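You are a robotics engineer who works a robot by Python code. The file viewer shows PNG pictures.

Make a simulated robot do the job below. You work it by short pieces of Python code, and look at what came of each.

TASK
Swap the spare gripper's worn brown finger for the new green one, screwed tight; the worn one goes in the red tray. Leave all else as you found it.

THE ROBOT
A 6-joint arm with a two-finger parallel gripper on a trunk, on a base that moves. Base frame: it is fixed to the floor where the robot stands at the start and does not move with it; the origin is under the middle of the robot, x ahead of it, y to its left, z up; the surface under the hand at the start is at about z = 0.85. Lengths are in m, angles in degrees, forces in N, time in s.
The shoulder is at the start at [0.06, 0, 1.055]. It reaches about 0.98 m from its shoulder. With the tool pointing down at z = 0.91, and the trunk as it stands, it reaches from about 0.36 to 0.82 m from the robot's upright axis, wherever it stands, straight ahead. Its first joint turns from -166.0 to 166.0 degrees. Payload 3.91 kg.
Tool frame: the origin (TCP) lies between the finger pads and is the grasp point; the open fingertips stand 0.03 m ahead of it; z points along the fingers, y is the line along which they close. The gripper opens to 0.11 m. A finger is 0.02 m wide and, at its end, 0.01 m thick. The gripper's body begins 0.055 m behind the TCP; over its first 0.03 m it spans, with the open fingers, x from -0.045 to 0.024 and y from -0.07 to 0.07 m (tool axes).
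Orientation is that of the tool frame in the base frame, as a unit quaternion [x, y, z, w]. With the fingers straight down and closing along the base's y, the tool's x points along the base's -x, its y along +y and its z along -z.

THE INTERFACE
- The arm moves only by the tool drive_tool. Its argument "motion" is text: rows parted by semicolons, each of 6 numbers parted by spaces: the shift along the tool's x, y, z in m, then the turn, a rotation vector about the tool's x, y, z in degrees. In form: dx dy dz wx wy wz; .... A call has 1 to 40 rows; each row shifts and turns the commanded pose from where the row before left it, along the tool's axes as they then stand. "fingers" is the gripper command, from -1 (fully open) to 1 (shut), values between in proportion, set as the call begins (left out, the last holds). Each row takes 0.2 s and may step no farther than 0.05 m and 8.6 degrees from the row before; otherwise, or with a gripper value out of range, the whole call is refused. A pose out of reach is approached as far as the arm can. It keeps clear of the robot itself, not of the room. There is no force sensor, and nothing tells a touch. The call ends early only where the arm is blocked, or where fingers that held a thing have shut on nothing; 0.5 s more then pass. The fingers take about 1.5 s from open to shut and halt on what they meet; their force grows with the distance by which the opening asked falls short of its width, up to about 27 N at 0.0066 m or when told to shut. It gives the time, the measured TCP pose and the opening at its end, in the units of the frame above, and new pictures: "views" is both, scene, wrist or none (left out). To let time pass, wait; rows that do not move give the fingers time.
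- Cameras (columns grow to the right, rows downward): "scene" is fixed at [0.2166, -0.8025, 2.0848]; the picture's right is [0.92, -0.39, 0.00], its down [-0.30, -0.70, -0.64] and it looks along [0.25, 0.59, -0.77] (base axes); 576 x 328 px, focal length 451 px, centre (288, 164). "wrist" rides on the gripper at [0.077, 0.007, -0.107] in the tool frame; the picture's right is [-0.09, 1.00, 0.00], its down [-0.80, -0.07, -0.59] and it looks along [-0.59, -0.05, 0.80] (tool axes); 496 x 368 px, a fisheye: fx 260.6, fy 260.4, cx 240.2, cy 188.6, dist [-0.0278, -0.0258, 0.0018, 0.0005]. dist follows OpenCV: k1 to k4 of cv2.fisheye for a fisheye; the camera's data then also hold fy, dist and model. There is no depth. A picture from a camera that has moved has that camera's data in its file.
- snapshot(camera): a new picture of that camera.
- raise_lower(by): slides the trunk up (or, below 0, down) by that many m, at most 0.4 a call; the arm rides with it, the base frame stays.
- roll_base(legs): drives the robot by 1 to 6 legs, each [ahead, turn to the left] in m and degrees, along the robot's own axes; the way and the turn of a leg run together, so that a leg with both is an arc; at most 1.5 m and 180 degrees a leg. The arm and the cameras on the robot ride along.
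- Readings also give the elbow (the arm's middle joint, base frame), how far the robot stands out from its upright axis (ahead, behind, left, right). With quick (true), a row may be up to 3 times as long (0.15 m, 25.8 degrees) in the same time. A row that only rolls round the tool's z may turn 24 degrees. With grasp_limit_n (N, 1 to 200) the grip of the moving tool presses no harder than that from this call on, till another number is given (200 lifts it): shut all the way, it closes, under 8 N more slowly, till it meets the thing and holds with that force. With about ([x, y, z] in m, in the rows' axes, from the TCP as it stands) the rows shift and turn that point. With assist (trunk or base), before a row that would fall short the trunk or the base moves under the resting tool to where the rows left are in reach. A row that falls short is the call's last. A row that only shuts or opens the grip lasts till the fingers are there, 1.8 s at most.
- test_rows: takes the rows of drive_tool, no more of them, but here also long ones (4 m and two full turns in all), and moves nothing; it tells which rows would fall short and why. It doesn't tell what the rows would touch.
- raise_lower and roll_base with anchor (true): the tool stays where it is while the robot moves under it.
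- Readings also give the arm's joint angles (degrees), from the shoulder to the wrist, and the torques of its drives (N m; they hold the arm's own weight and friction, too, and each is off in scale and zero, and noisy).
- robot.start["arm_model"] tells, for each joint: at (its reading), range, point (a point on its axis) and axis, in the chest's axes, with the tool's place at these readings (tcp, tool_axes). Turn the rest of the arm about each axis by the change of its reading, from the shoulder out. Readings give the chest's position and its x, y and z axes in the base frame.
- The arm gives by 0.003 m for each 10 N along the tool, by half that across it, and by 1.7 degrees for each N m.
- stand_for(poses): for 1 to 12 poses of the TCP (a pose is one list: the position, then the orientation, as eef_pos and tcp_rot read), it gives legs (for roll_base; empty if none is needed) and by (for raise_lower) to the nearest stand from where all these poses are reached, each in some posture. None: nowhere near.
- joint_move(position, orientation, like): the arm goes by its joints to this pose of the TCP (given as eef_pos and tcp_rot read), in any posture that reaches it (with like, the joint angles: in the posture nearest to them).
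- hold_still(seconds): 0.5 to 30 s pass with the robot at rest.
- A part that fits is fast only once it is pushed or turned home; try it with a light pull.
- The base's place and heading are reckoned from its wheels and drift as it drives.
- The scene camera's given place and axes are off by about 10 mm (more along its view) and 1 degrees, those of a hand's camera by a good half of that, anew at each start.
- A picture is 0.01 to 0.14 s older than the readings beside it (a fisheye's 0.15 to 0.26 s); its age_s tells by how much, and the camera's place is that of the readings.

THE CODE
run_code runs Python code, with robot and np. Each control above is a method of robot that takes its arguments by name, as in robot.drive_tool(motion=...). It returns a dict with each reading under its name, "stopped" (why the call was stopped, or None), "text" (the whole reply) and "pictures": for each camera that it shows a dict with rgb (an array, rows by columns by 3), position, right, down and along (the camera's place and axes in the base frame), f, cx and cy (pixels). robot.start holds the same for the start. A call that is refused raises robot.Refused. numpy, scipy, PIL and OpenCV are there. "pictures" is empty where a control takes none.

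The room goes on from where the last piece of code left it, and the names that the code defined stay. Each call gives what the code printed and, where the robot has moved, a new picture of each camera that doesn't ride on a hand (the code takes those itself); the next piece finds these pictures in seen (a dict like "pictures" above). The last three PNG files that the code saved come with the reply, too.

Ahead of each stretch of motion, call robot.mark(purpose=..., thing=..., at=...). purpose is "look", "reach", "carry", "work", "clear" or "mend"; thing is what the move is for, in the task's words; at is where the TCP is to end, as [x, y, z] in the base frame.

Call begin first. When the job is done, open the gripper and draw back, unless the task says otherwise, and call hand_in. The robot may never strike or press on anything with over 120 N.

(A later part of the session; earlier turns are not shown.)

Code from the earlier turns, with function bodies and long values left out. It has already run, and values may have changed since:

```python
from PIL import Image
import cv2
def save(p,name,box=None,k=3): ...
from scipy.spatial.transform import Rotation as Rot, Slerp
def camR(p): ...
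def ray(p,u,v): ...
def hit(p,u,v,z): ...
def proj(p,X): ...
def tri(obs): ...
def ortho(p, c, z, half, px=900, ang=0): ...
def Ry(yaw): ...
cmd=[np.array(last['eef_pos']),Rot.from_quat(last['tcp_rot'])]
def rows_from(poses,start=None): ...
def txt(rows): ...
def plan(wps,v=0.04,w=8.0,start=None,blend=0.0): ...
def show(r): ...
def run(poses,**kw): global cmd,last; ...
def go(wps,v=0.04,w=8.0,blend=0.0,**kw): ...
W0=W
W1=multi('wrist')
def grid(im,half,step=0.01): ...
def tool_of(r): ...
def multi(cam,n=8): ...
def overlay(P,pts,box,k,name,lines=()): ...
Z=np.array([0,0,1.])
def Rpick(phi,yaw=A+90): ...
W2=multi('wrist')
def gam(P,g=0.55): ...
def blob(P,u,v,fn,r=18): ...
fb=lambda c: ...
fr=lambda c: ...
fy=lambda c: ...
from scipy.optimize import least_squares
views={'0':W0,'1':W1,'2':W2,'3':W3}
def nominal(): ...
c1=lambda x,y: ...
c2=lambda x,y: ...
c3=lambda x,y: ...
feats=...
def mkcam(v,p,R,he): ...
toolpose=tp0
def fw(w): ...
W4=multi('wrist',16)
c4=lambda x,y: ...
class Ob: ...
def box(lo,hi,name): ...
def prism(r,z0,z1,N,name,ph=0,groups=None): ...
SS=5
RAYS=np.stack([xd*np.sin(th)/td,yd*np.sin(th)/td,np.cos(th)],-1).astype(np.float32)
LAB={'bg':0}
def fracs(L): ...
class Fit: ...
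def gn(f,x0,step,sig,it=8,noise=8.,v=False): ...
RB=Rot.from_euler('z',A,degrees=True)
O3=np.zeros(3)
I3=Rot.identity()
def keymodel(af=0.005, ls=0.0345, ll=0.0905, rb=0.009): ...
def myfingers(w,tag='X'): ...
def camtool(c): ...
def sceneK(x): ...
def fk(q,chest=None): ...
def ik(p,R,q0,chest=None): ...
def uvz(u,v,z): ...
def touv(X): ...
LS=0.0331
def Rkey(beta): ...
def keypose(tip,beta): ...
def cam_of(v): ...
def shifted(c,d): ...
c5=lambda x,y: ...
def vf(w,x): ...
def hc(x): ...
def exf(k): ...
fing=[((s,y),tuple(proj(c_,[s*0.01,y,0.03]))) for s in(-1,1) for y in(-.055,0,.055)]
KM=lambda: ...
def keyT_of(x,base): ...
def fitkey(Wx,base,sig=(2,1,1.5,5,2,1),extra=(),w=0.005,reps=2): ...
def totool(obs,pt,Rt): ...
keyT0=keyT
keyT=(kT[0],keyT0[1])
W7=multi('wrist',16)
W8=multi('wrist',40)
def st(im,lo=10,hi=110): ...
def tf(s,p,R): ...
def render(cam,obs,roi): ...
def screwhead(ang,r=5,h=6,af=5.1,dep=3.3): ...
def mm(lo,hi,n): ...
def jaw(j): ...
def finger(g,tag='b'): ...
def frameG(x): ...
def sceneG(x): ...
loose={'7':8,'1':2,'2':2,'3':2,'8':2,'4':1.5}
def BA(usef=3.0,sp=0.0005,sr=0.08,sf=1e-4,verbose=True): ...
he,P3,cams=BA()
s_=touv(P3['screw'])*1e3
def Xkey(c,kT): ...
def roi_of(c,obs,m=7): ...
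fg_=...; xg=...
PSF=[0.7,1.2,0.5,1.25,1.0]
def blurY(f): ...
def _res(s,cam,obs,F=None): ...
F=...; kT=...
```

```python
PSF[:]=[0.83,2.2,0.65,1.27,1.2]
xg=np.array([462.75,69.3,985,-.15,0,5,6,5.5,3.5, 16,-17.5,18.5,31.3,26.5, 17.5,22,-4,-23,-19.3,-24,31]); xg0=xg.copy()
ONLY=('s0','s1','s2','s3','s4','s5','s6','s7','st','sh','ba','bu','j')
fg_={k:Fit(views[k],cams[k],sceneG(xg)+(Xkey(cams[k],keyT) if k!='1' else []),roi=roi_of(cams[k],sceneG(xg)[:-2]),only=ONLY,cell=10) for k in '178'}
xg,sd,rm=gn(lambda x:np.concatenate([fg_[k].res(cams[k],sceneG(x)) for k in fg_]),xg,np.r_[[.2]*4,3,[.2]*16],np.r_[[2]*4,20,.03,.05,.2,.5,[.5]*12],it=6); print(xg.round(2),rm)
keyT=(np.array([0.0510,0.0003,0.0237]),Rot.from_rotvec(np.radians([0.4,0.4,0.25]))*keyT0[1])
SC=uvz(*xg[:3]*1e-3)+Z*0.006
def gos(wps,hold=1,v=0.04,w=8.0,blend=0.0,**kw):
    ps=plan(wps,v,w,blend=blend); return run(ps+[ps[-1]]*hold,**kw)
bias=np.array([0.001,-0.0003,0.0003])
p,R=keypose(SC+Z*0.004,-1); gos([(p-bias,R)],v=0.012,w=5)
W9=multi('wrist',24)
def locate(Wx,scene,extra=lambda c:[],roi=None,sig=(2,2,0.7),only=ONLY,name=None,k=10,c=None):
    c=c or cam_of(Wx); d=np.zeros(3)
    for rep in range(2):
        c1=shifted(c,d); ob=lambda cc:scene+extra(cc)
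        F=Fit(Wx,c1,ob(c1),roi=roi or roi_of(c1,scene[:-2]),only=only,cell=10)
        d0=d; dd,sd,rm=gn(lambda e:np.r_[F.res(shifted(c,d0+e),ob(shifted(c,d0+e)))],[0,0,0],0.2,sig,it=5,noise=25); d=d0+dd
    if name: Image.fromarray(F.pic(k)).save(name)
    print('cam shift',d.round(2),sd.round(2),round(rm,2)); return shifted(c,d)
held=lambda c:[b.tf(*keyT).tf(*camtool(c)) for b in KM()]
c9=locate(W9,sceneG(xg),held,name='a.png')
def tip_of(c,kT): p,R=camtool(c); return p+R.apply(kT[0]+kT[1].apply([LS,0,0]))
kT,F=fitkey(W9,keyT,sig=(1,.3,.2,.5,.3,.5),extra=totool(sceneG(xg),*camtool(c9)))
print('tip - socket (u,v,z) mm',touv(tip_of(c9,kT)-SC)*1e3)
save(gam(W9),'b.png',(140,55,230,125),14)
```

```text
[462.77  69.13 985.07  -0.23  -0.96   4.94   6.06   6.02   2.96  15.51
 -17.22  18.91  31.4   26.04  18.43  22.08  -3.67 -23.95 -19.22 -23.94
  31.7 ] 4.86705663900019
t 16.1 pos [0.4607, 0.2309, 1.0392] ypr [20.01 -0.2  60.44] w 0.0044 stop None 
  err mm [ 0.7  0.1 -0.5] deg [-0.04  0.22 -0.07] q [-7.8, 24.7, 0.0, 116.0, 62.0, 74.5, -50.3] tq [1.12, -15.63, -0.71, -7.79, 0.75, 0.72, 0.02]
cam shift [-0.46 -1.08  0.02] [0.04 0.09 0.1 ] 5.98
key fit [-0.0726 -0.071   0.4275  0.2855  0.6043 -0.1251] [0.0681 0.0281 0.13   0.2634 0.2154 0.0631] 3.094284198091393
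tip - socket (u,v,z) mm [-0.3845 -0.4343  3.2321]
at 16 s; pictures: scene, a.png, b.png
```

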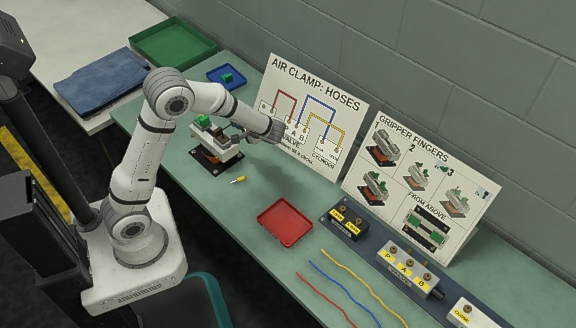

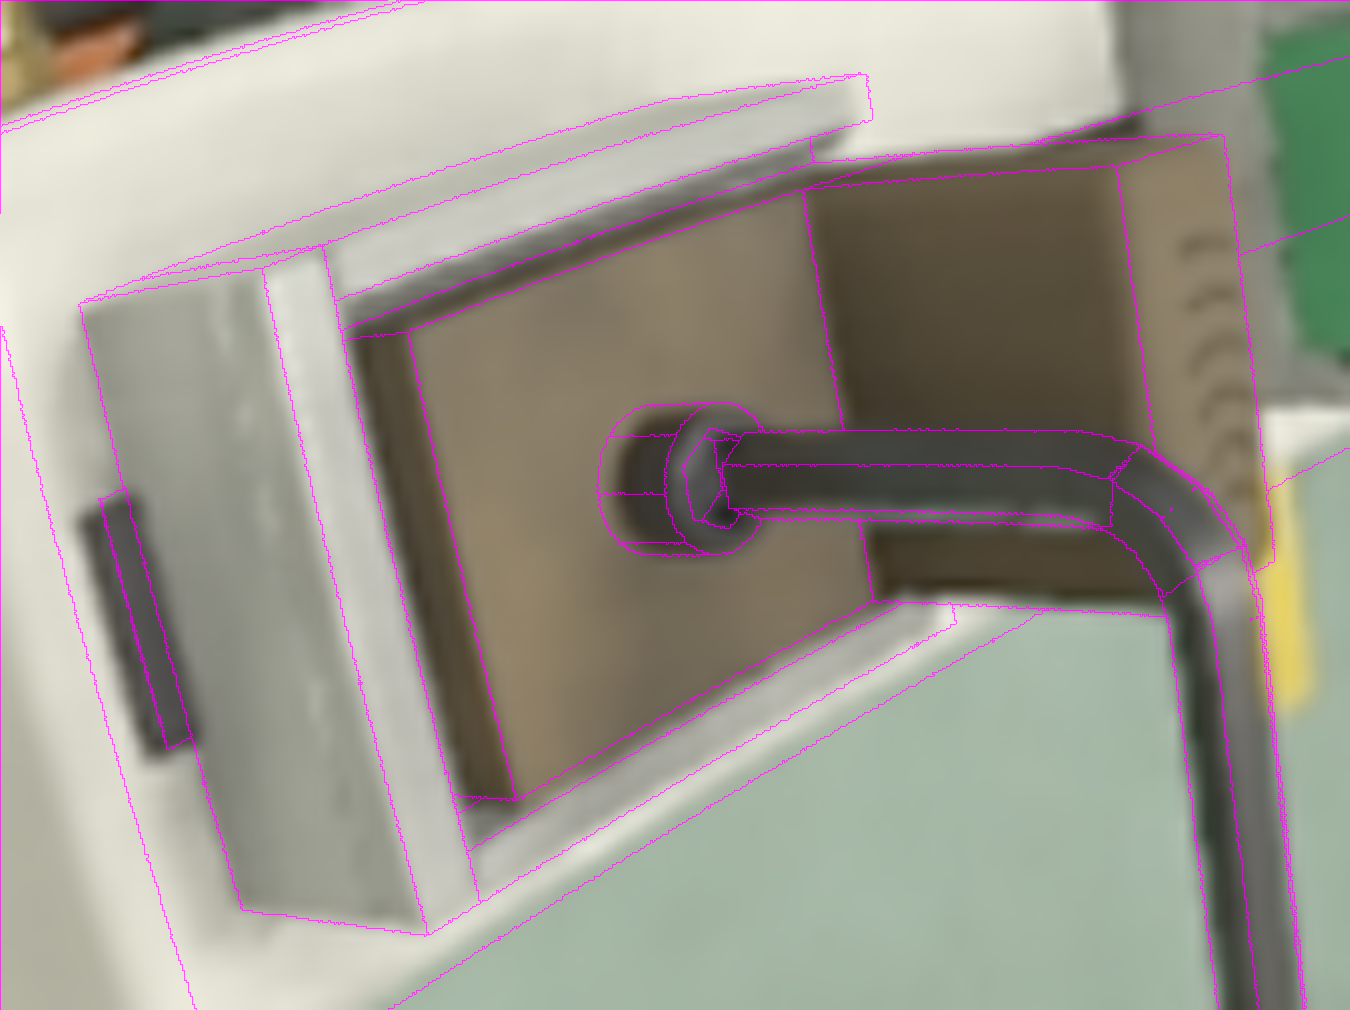

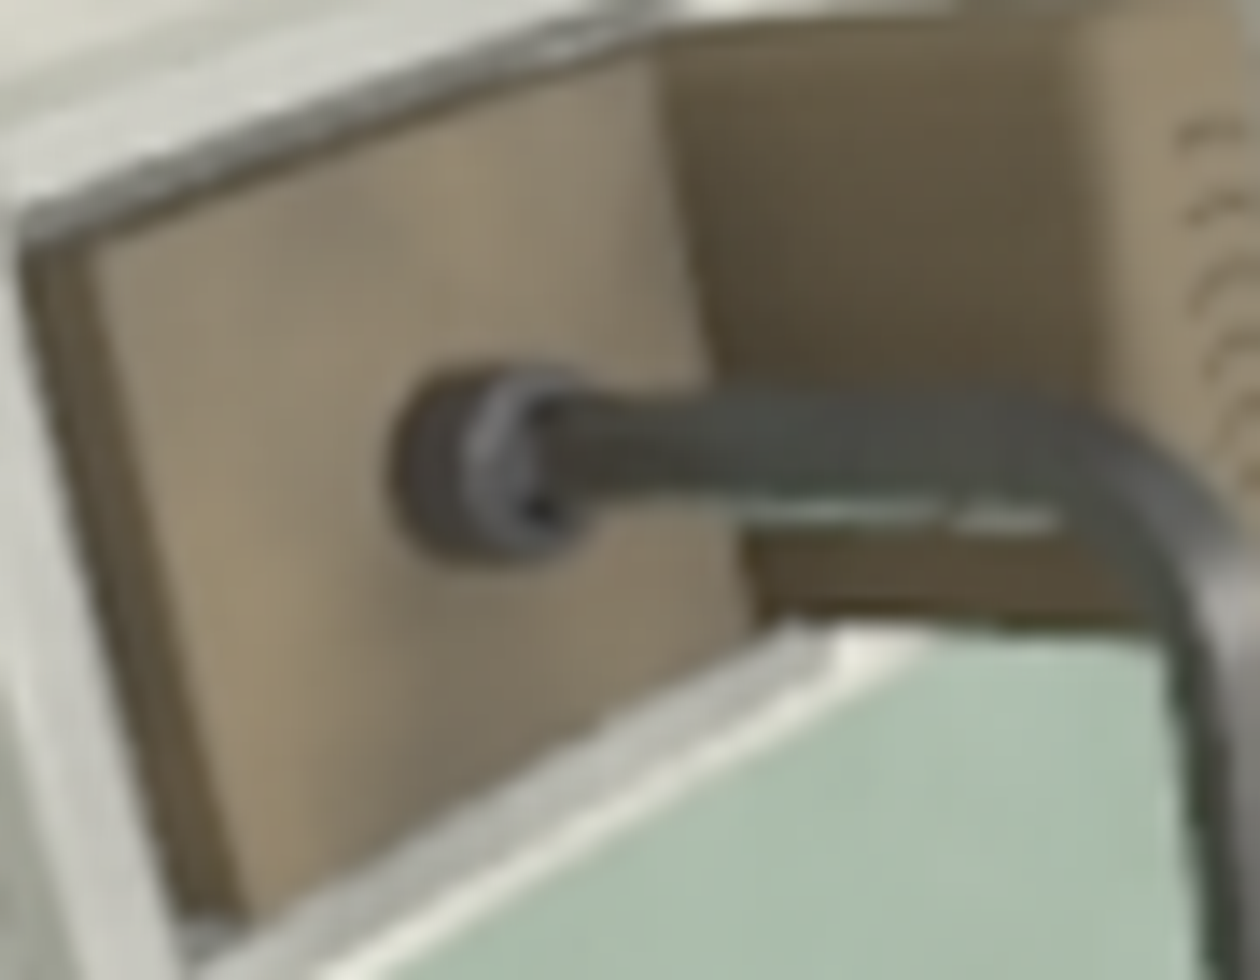

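```python
robot.mark(purpose='work',thing="screw of the worn brown finger",at=(cmd[0]-Z*0.0065).tolist())
p0=cmd[0]+uvz(0.00045,0.0006,0); R=cmd[1]
run([(p0-Z*z,R) for z in (0.001,0.0025,0.004,0.0053,0.0064,0.0064)])
def check(tag='',scene=None):
    global Wc,cc,kT
    scene=scene or sceneG(xg)
    Wc=multi('wrist',16); cc=locate(Wc,scene,held,name='a.png')
    kT,F=fitkey(Wc,keyT,sig=(1,.3,.2,3,.3,1),extra=totool(scene,*camtool(cc)))
    print('tip - socket (u,v,z) mm',touv(tip_of(cc,kT)-SC)*1e3); save(gam(Wc),'b.png',(140,45,260,175),9); return Wc
W10=check()
```

```text
t 17.4 pos [0.4616, 0.232, 1.0346] ypr [19.76 -0.21 60.59] w 0.0044 stop None 
  err mm [1.4 0.5 1.3] deg [ 0.11  0.26 -0.31] q [-7.9, 25.3, 0.0, 116.1, 62.3, 74.1, -50.8] tq [1.08, -14.53, -0.79, -7.39, 0.57, 0.59, -0.11]
cam shift [-0.24 -1.48 -0.06] [0.04 0.07 0.08] 8.3
key fit [-0.2538  0.1591  0.2744 -2.9954 -0.4185 -0.0293] [0.0656 0.0318 0.1324 0.2394 0.1797 0.0726] 3.228965139109263
tip - socket (u,v,z) mm [ 1.014   3.3493 -2.1113]
at 17 s; pictures: scene, a.png, b.png
```

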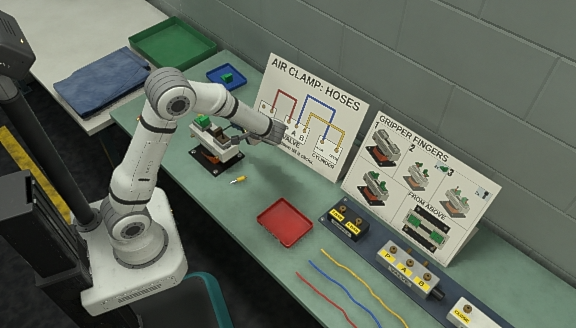

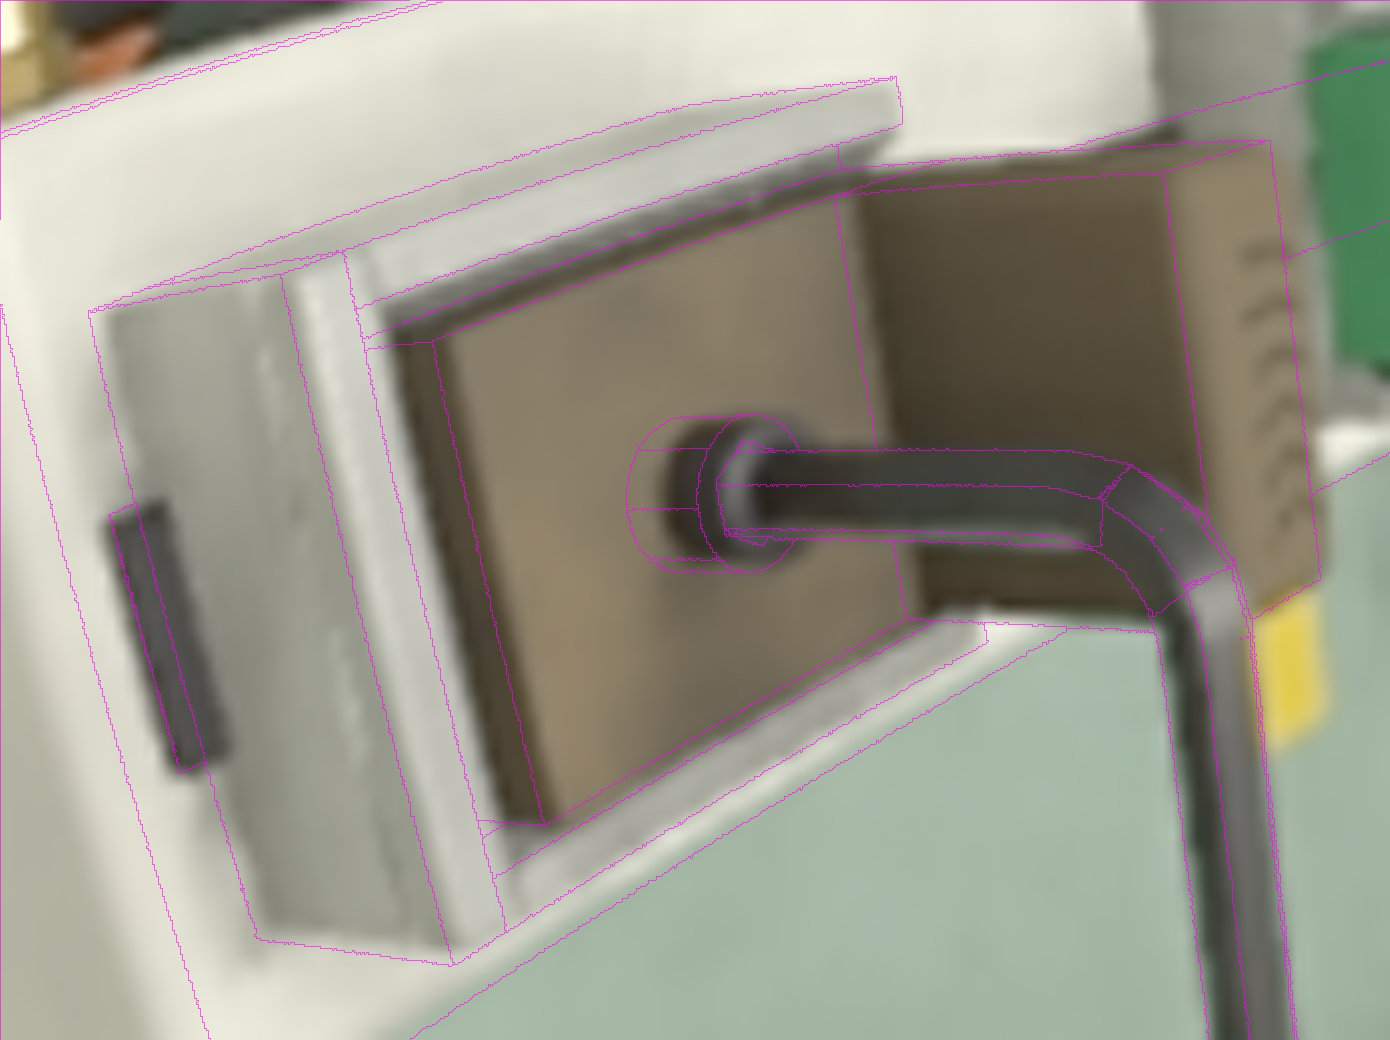

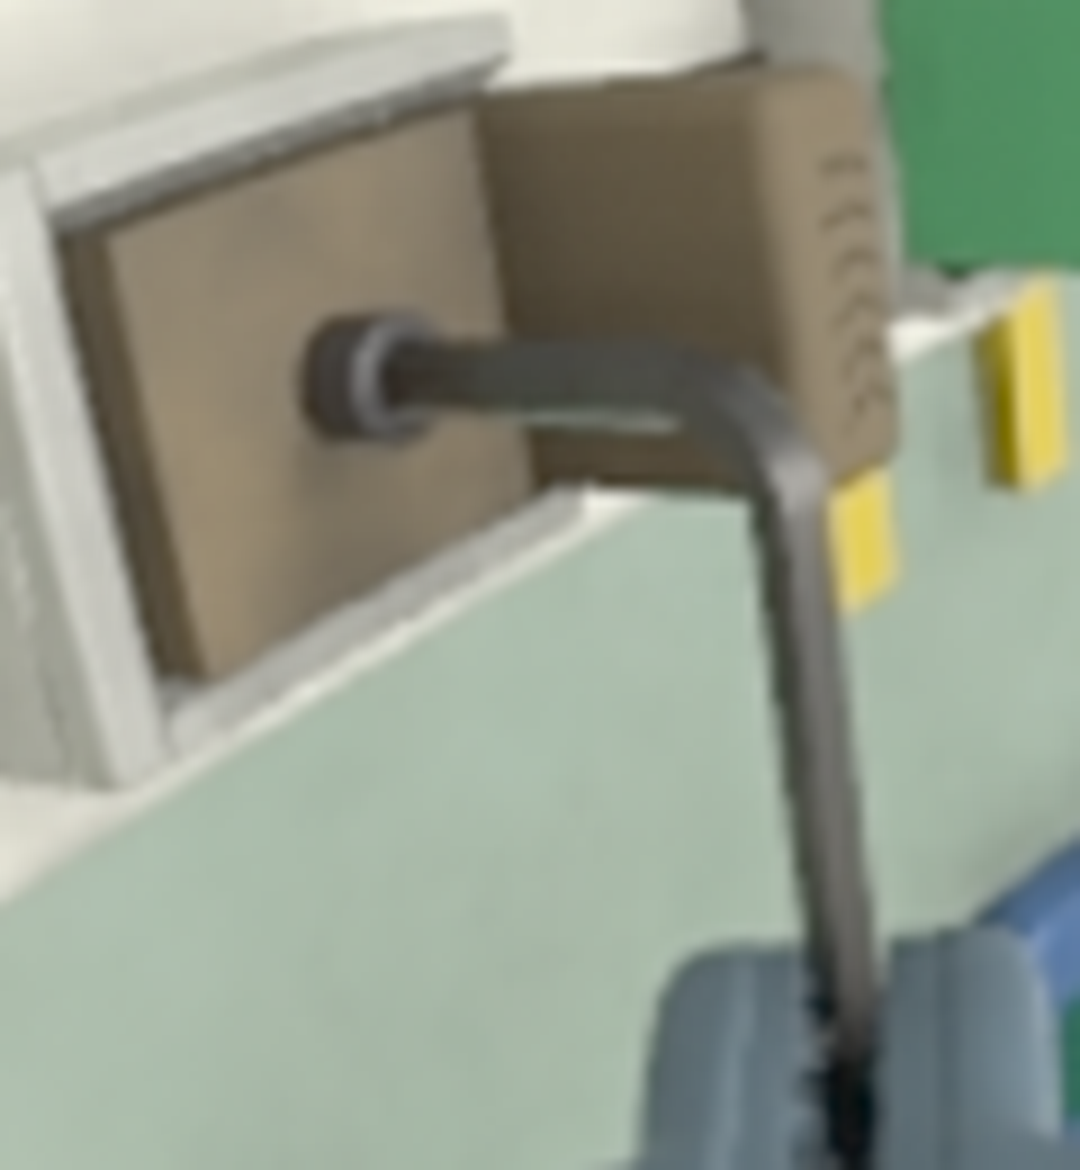

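```python
def moved(c,d):
    # d: shift (mm) and turn (deg) about the screw
    c=dict(c); Q=Rot.from_rotvec(np.radians(d[3:6])); c['position']=SC+Q.apply(c['position']-SC)+np.array(d[:3])*1e-3
    for k in('right','down','along'): c[k]=Q.apply(c[k])
    return c
def cast(c,uv,obs):
    d=ray(c,*uv); o=c['position']; best=(0.8505-o[2])/d[2] if d[2]<-.05 else 9; nm='bench'
    for b in obs:
        den=b.n@d; t=(b.d-b.n@o)/np.where(den==0,1e-12,den); ti=np.where(den<0,t,-9).max(); to=np.where(den>0,t,9).min()
        if 0<ti<to and ti<best: best=ti; nm=b.lab[0]
    return o+best*d,nm
def gray(P): return cv2.cvtColor(np.asarray(P['rgb']).astype(np.float32),cv2.COLOR_RGB2GRAY).round().clip(0,255).astype(np.uint8)
pG,RG=frameG(xg)
LM=[pG+RG.apply(np.array(a)*1e-3) for a in ([-16,-17.5,0],[16,-17.5,0],[-16,18.5,0],[17,18.5,-2],[0,25,26.5],[-9,-28,-23],[9,-28,-23],[22,-24,-23],[-22,-24,-23],[-15,30,26],[-16,92,0],[16,92,26],[-16,92,26],[16,92,0])]+[P3['cardc'],P3['r2c'],P3['r2d'],P3['ghole'],P3['bolt']]
def track(ca,Wb,cb,LM=LM,win=11,v=True):
    X=np.array(LM); a=proj(ca,X)-.5; b0=proj(cb,X)-.5
    ok=(a.min(1)>7)&(b0.min(1)>7)&(a[:,1]<222)&(b0[:,1]<222); X,a,b0=X[ok],a[ok],b0[ok]
    b,s,e=cv2.calcOpticalFlowPyrLK(gray(ca),gray(Wb),a.astype(np.float32)[:,None],b0.astype(np.float32)[:,None].copy(),winSize=(win,win),maxLevel=1,flags=cv2.OPTFLOW_USE_INITIAL_FLOW)
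    b=b[:,0]+.5
    s=least_squares(lambda d:np.r_[(proj(moved(cb,d),X)-b).ravel()/.2,d[:3]/3,d[3:]/.5],np.zeros(6),loss='cauchy',f_scale=1.5)
    if v: print('track',s.x.round(2),np.abs(proj(moved(cb,s.x),X)-b).max(1).round(1))
    return moved(cb,s.x)
c10=track(c9,W10,cam_of(W10))
print(touv(tip_of(c9,keyT)-SC)*1e3,touv(tip_of(c10,keyT)-SC)*1e3)
for Wx in (W9,W10):
    for pr in (toolpose(Wx),Wx['tool'],Wx['cmd']): print(touv(tip_of(mkcam(Wx,*pr,he),keyT)-SC)*1e3)
save(W10,'a.png',None,3); save(np.stack([gray(gam(W9)),gray(gam(W10)),gray(gam(W10))],-1),'b.png',(120,40,280,200),7)
```

```text
track [ 0.16 -2.59 -0.13 -0.06 -0.06  0.32] [0.1 0.2 0.2 0.3 0.1 0.1 0.2 0.2 0.3 1.5 0.  0.1 0.1 0.6 0.3 0.1 0.  0.4
 0.1]
[-0.3532 -0.604   3.5035] [ 0.5202  0.1414 -2.2334]
[0.6482 0.1011 3.5446]
[-0.2689  0.5772  3.4205]
[-0.8227  0.6428  3.7   ]
[ 1.0245  3.8171 -3.0719]
[ 1.0751  1.6136 -1.1319]
[-0.3727  1.2428 -2.7   ]
at 17 s; pictures: a.png, b.png
```

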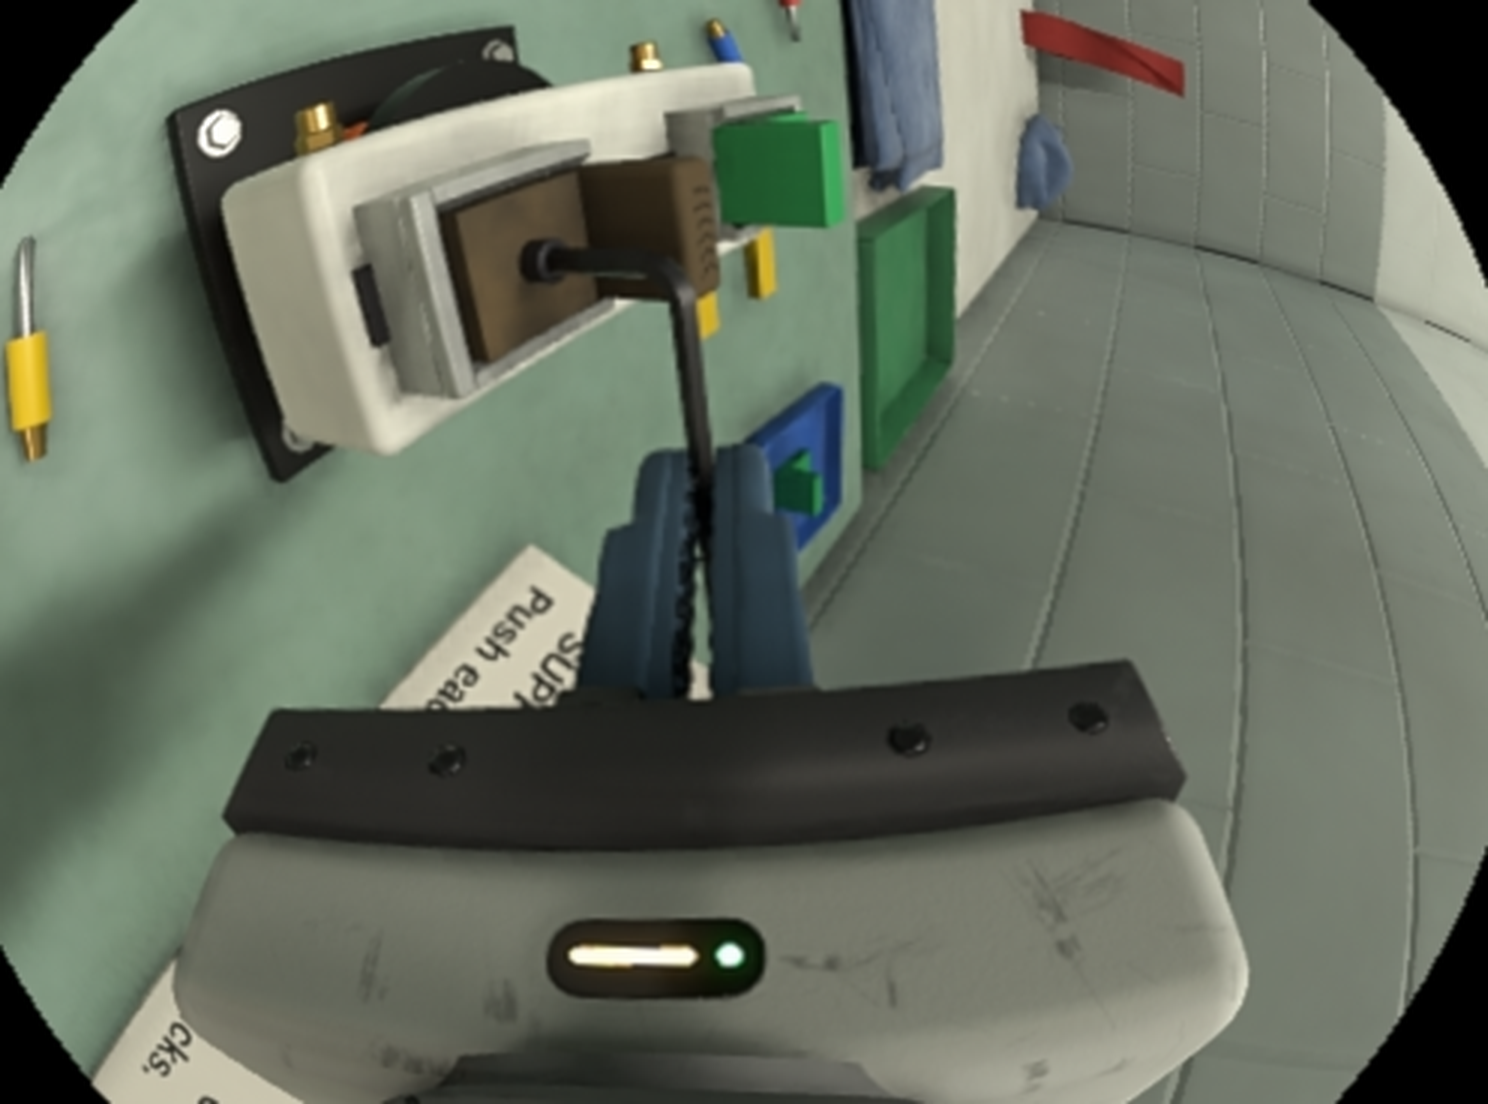

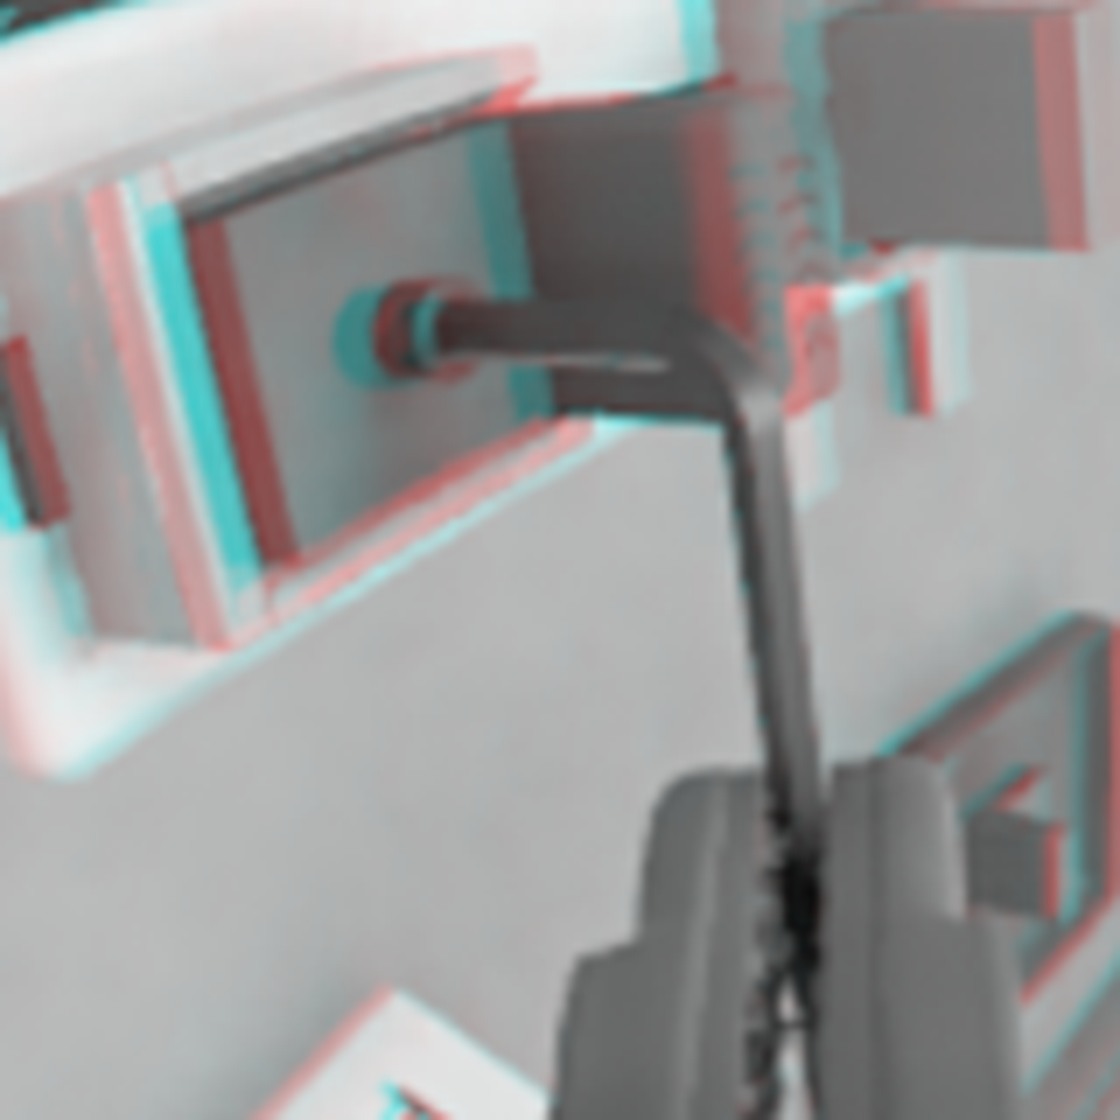

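```python
def cmdtip(): return cmd[0]+cmd[1].apply(keyT[0]+keyT[1].apply([LS,0,0]))
AX=cmdtip()-uvz(0.0003,0,0.0012); beta=-1
def turnkey(b1,step=4,dz=0,hold=1,**kw):
    global beta,AX
    n=int(np.ceil(abs(b1-beta)/step)); ps=[keypose(AX+Z*dz*i/n,beta+(b1-beta)*i/n) for i in range(1,n+1)]
    AX=AX+Z*dz; beta=b1; return run(ps+[ps[-1]]*hold,**kw)
run([keypose(AX,-1)]+[keypose(AX,b) for b in(1,4,7,10,12,12)]); beta=12
def camc(v): return mkcam(v,v['cmd'][0]+uvz(0.0006,-0.0008,0),v['cmd'][1],he)
def look(prev):
    Wx=multi('wrist',12); c=track(prev,Wx,camc(Wx)); 
    print('tip (rigid)',(touv(tip_of(c,keyT)-SC)*1e3).round(2))
    save(gam(Wx),'a.png',(120,30,280,190),7); save(np.stack([gray(gam(W10)),gray(gam(Wx)),gray(gam(Wx))],-1),'b.png',(150,60,270,200),8); return c
c11=look(c10)
```

```text
t 18.9 pos [0.4599, 0.2439, 1.0337] ypr [32.89 -0.29 60.26] w 0.0044 stop None 
  err mm [0.9 0.1 1.6] deg [-0.18  0.03 -0.19] q [-10.7, 29.5, 0.0, 108.4, 54.4, 81.5, -51.4] tq [1.13, -15.47, -0.7, -7.3, 0.26, -0.03, -0.29]
track [ 1.2  -1.82  1.32 -0.43  0.29 -1.34] [ 0.5  0.3  0.5  0.4 16.2  0.6  0.6  0.5  1.1  7.4  2.   0.2  1.2 10.
  1.5  0.2  0.2 46.5  0.7]
tip (rigid) [ 0.36 -1.71 -2.58]
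at 19 s; pictures: scene, a.png, b.png
```

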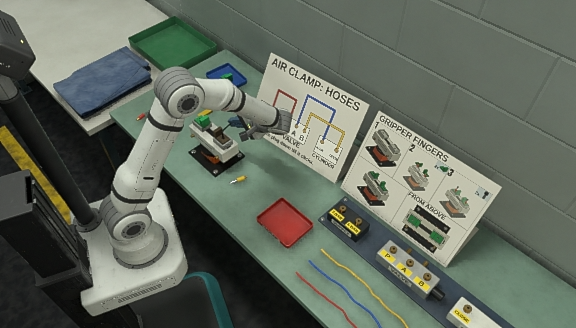

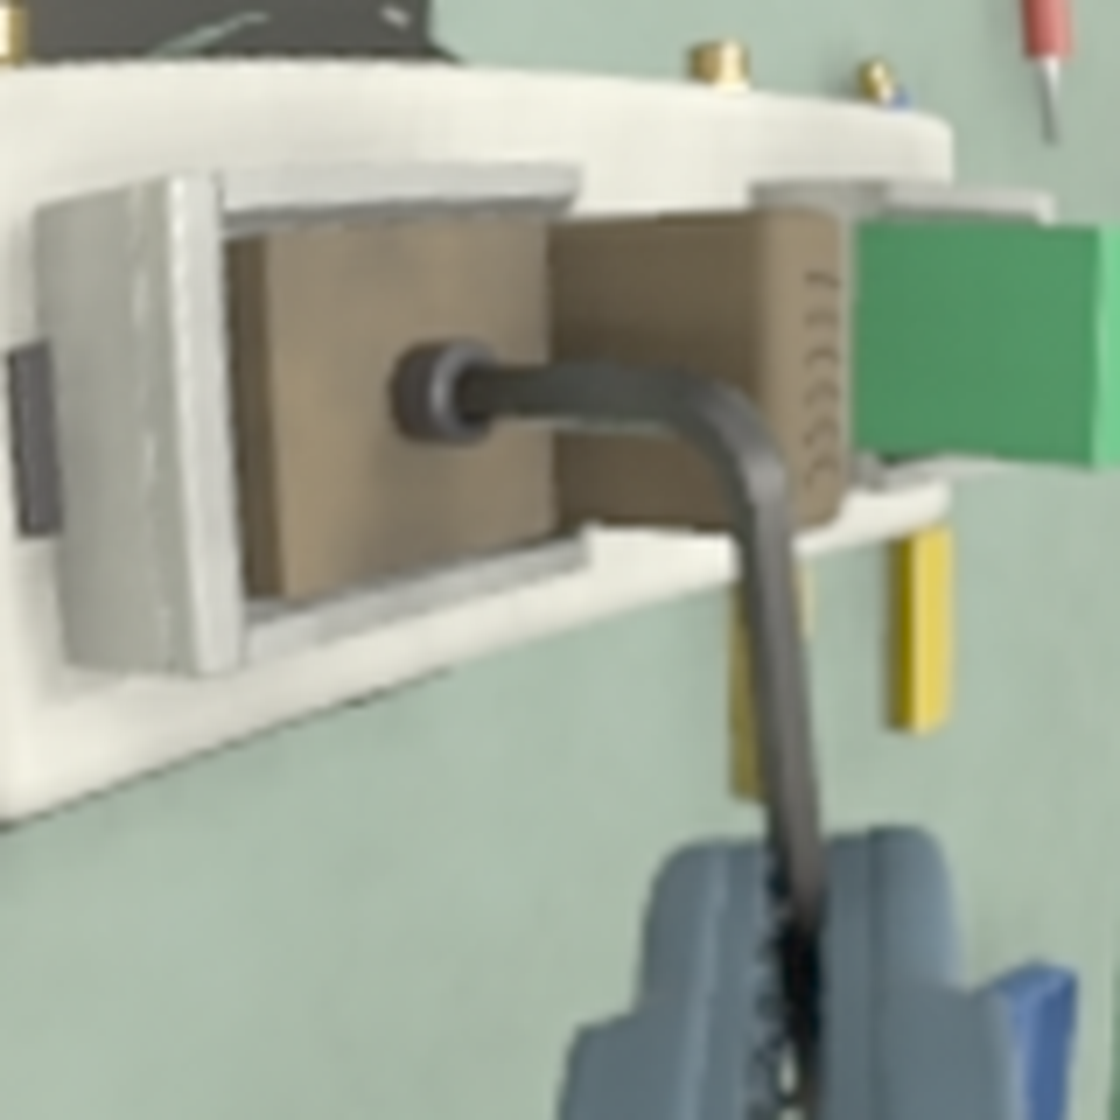

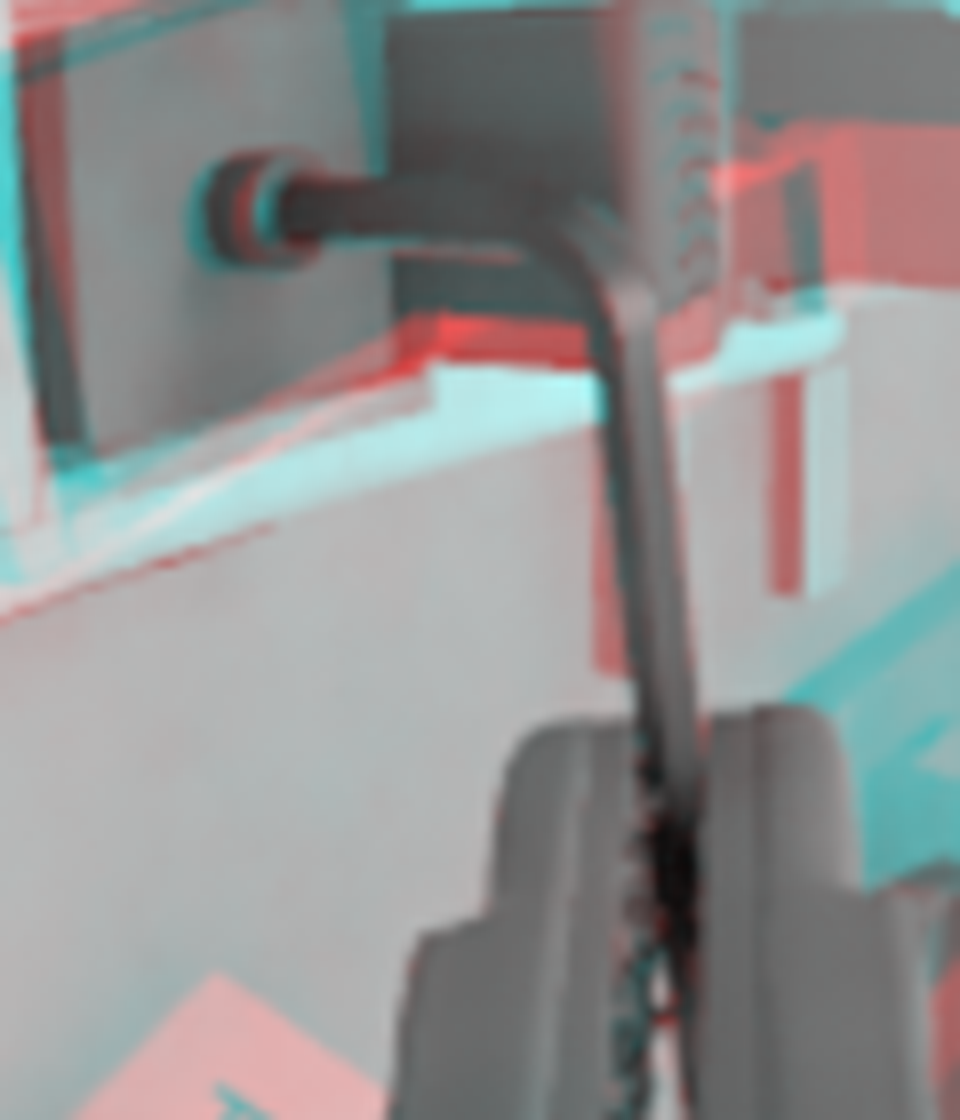

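```python
turnkey(30,step=3.6)
c12=look(c11)
```

```text
t 20.3 pos [0.4547, 0.26, 1.0331] ypr [50.86  0.07 60.26] w 0.0044 stop None 
  err mm [1.6 0.  1. ] deg [-0.47  0.2  -0.22] q [-15.5, 34.6, 0.0, 98.9, 45.1, 91.3, -53.9] tq [1.83, -16.72, -0.5, -7.53, 0.27, -0.14, -0.27]
track [ 0.29 -1.42  1.28 -0.1  -0.15 -2.12] [  0.3  13.    6.2   0.1   9.8   0.1   1.3   2.1   0.9  18.2  44.    0.1
  12.1  21.  129.   58.4   0. ]
tip (rigid) [-0.3  -0.99 -2.62]
at 20 s; pictures: scene, a.png, b.png
```

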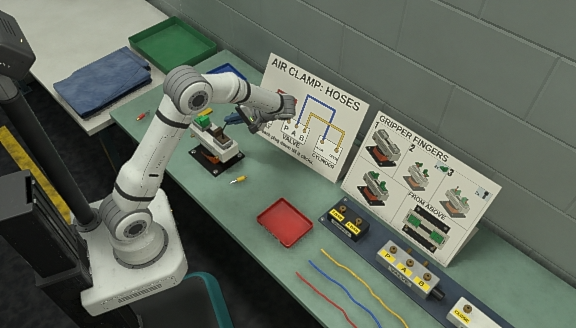

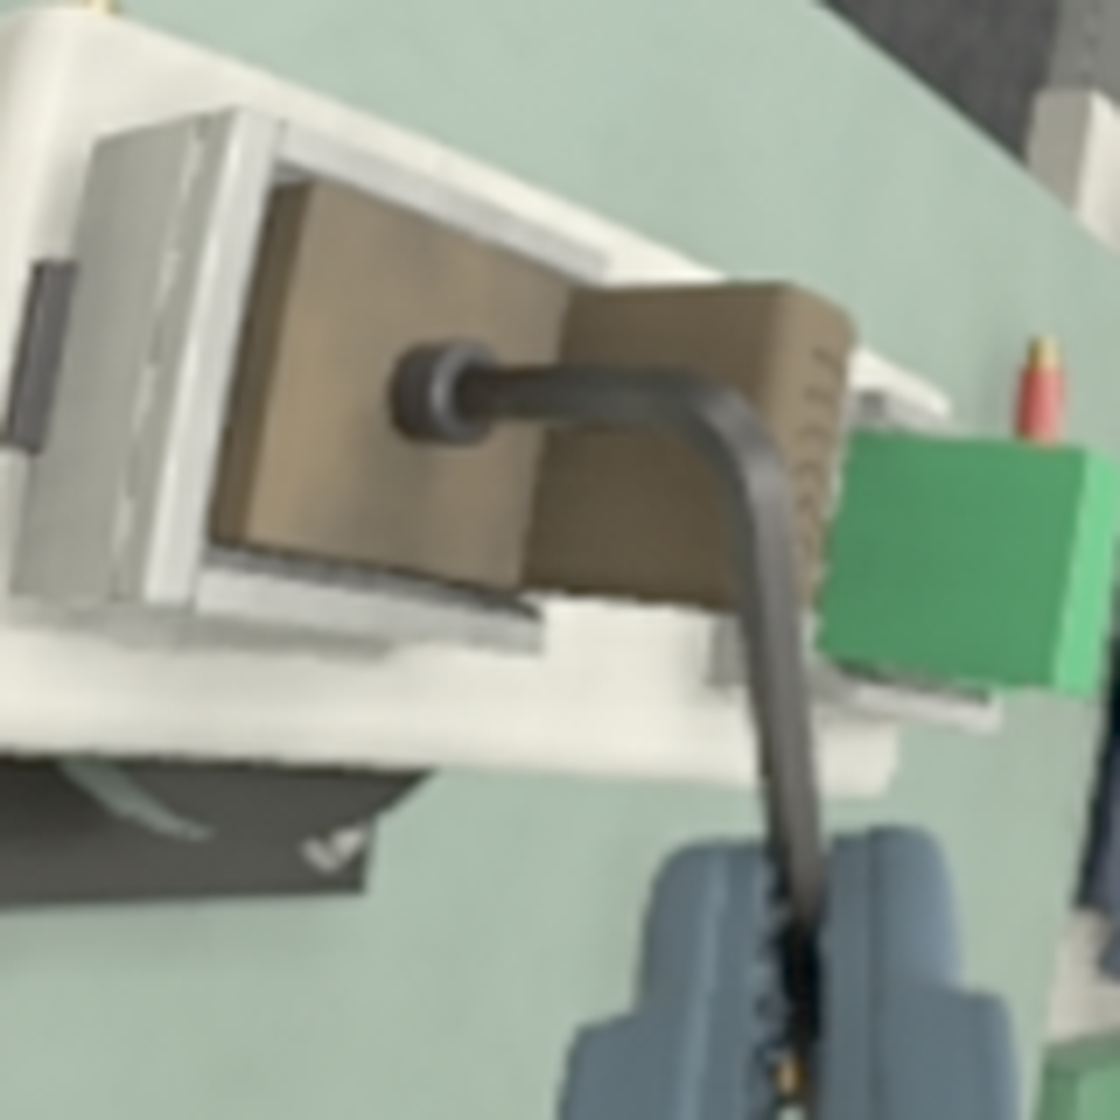

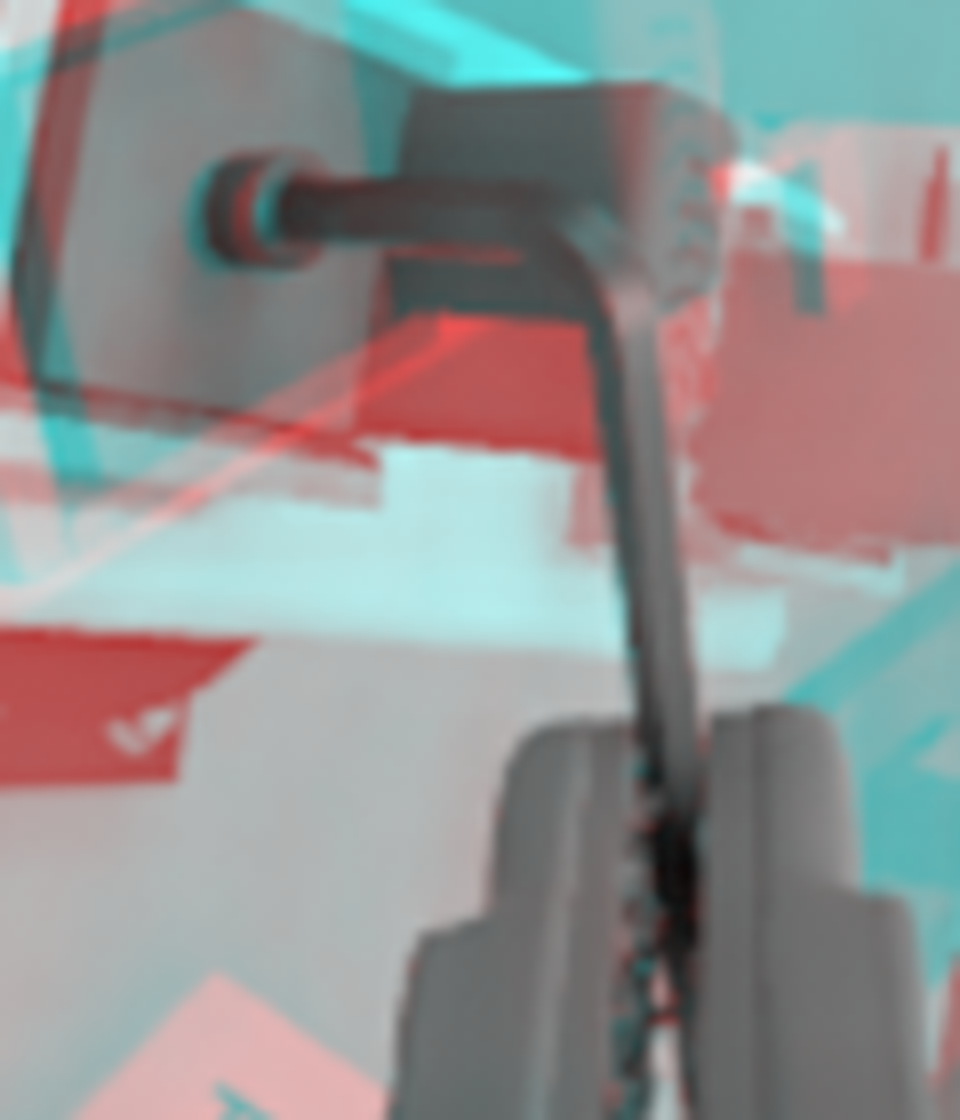

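```python
X,e=tri([(cams['8'],708/3,28/3),(cams['7'],850/3,137/3),(cams['1'],828/3,157/3)]); print((touv(X)-touv(pG))*1e3,e)
X,e=tri([(cams['8'],728/3,148/3),(cams['7'],805/3,233/3),(cams['1'],789/3,266/3),(c10,827/3,227/3)]); print((touv(X)-touv(pG))*1e3,e)
X,e=tri([(cams['8'],705/3,37/3),(cams['7'],817/3,133/3),(cams['1'],782/3,160/3),(c10,822/3,122/3)]); print((touv(X)-touv(pG))*1e3,e)
```

```text
[-18.0442 107.6373  22.3969] [array([2.4, 3.1]), array([-1.8, -2. ]), array([ 1.1, -2.2])]
[15.5317 92.4669 27.2516] [array([ 0.7, -0.6]), array([-1.7,  0. ]), array([ 0.6, -0.1]), array([0.4, 0.2])]
[-17.8561  93.3071  27.2701] [array([0.5, 3.6]), array([ 0.6, -1.1]), array([ 0.2, -1.2]), array([-0.1, -1.4])]
at 20 s; pictures: none, as the robot has not moved
```

```python
turnkey(80,step=6.3,dz=0.0006)
W13=multi('wrist',12); save(gam(W13),'a.png',(120,30,280,190),7); save(np.stack([gray(gam(W10)),gray(gam(W13)),gray(gam(W13))],-1),'b.png',(150,60,270,200),8)
```

```text
t 22.3 pos [0.4166, 0.287, 1.0343] ypr [101.    -0.32  60.64] w 0.0044 stop None 
  err mm [ 1.  -0.4  1.6] deg [-0.14  0.22 -0.08] q [-31.1, 43.0, 0.0, 83.1, 19.0, 111.7, -72.7] tq [0.36, -19.23, -0.67, -8.56, 0.36, 0.37, -0.16]
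at 22 s; pictures: scene, a.png, b.png
```

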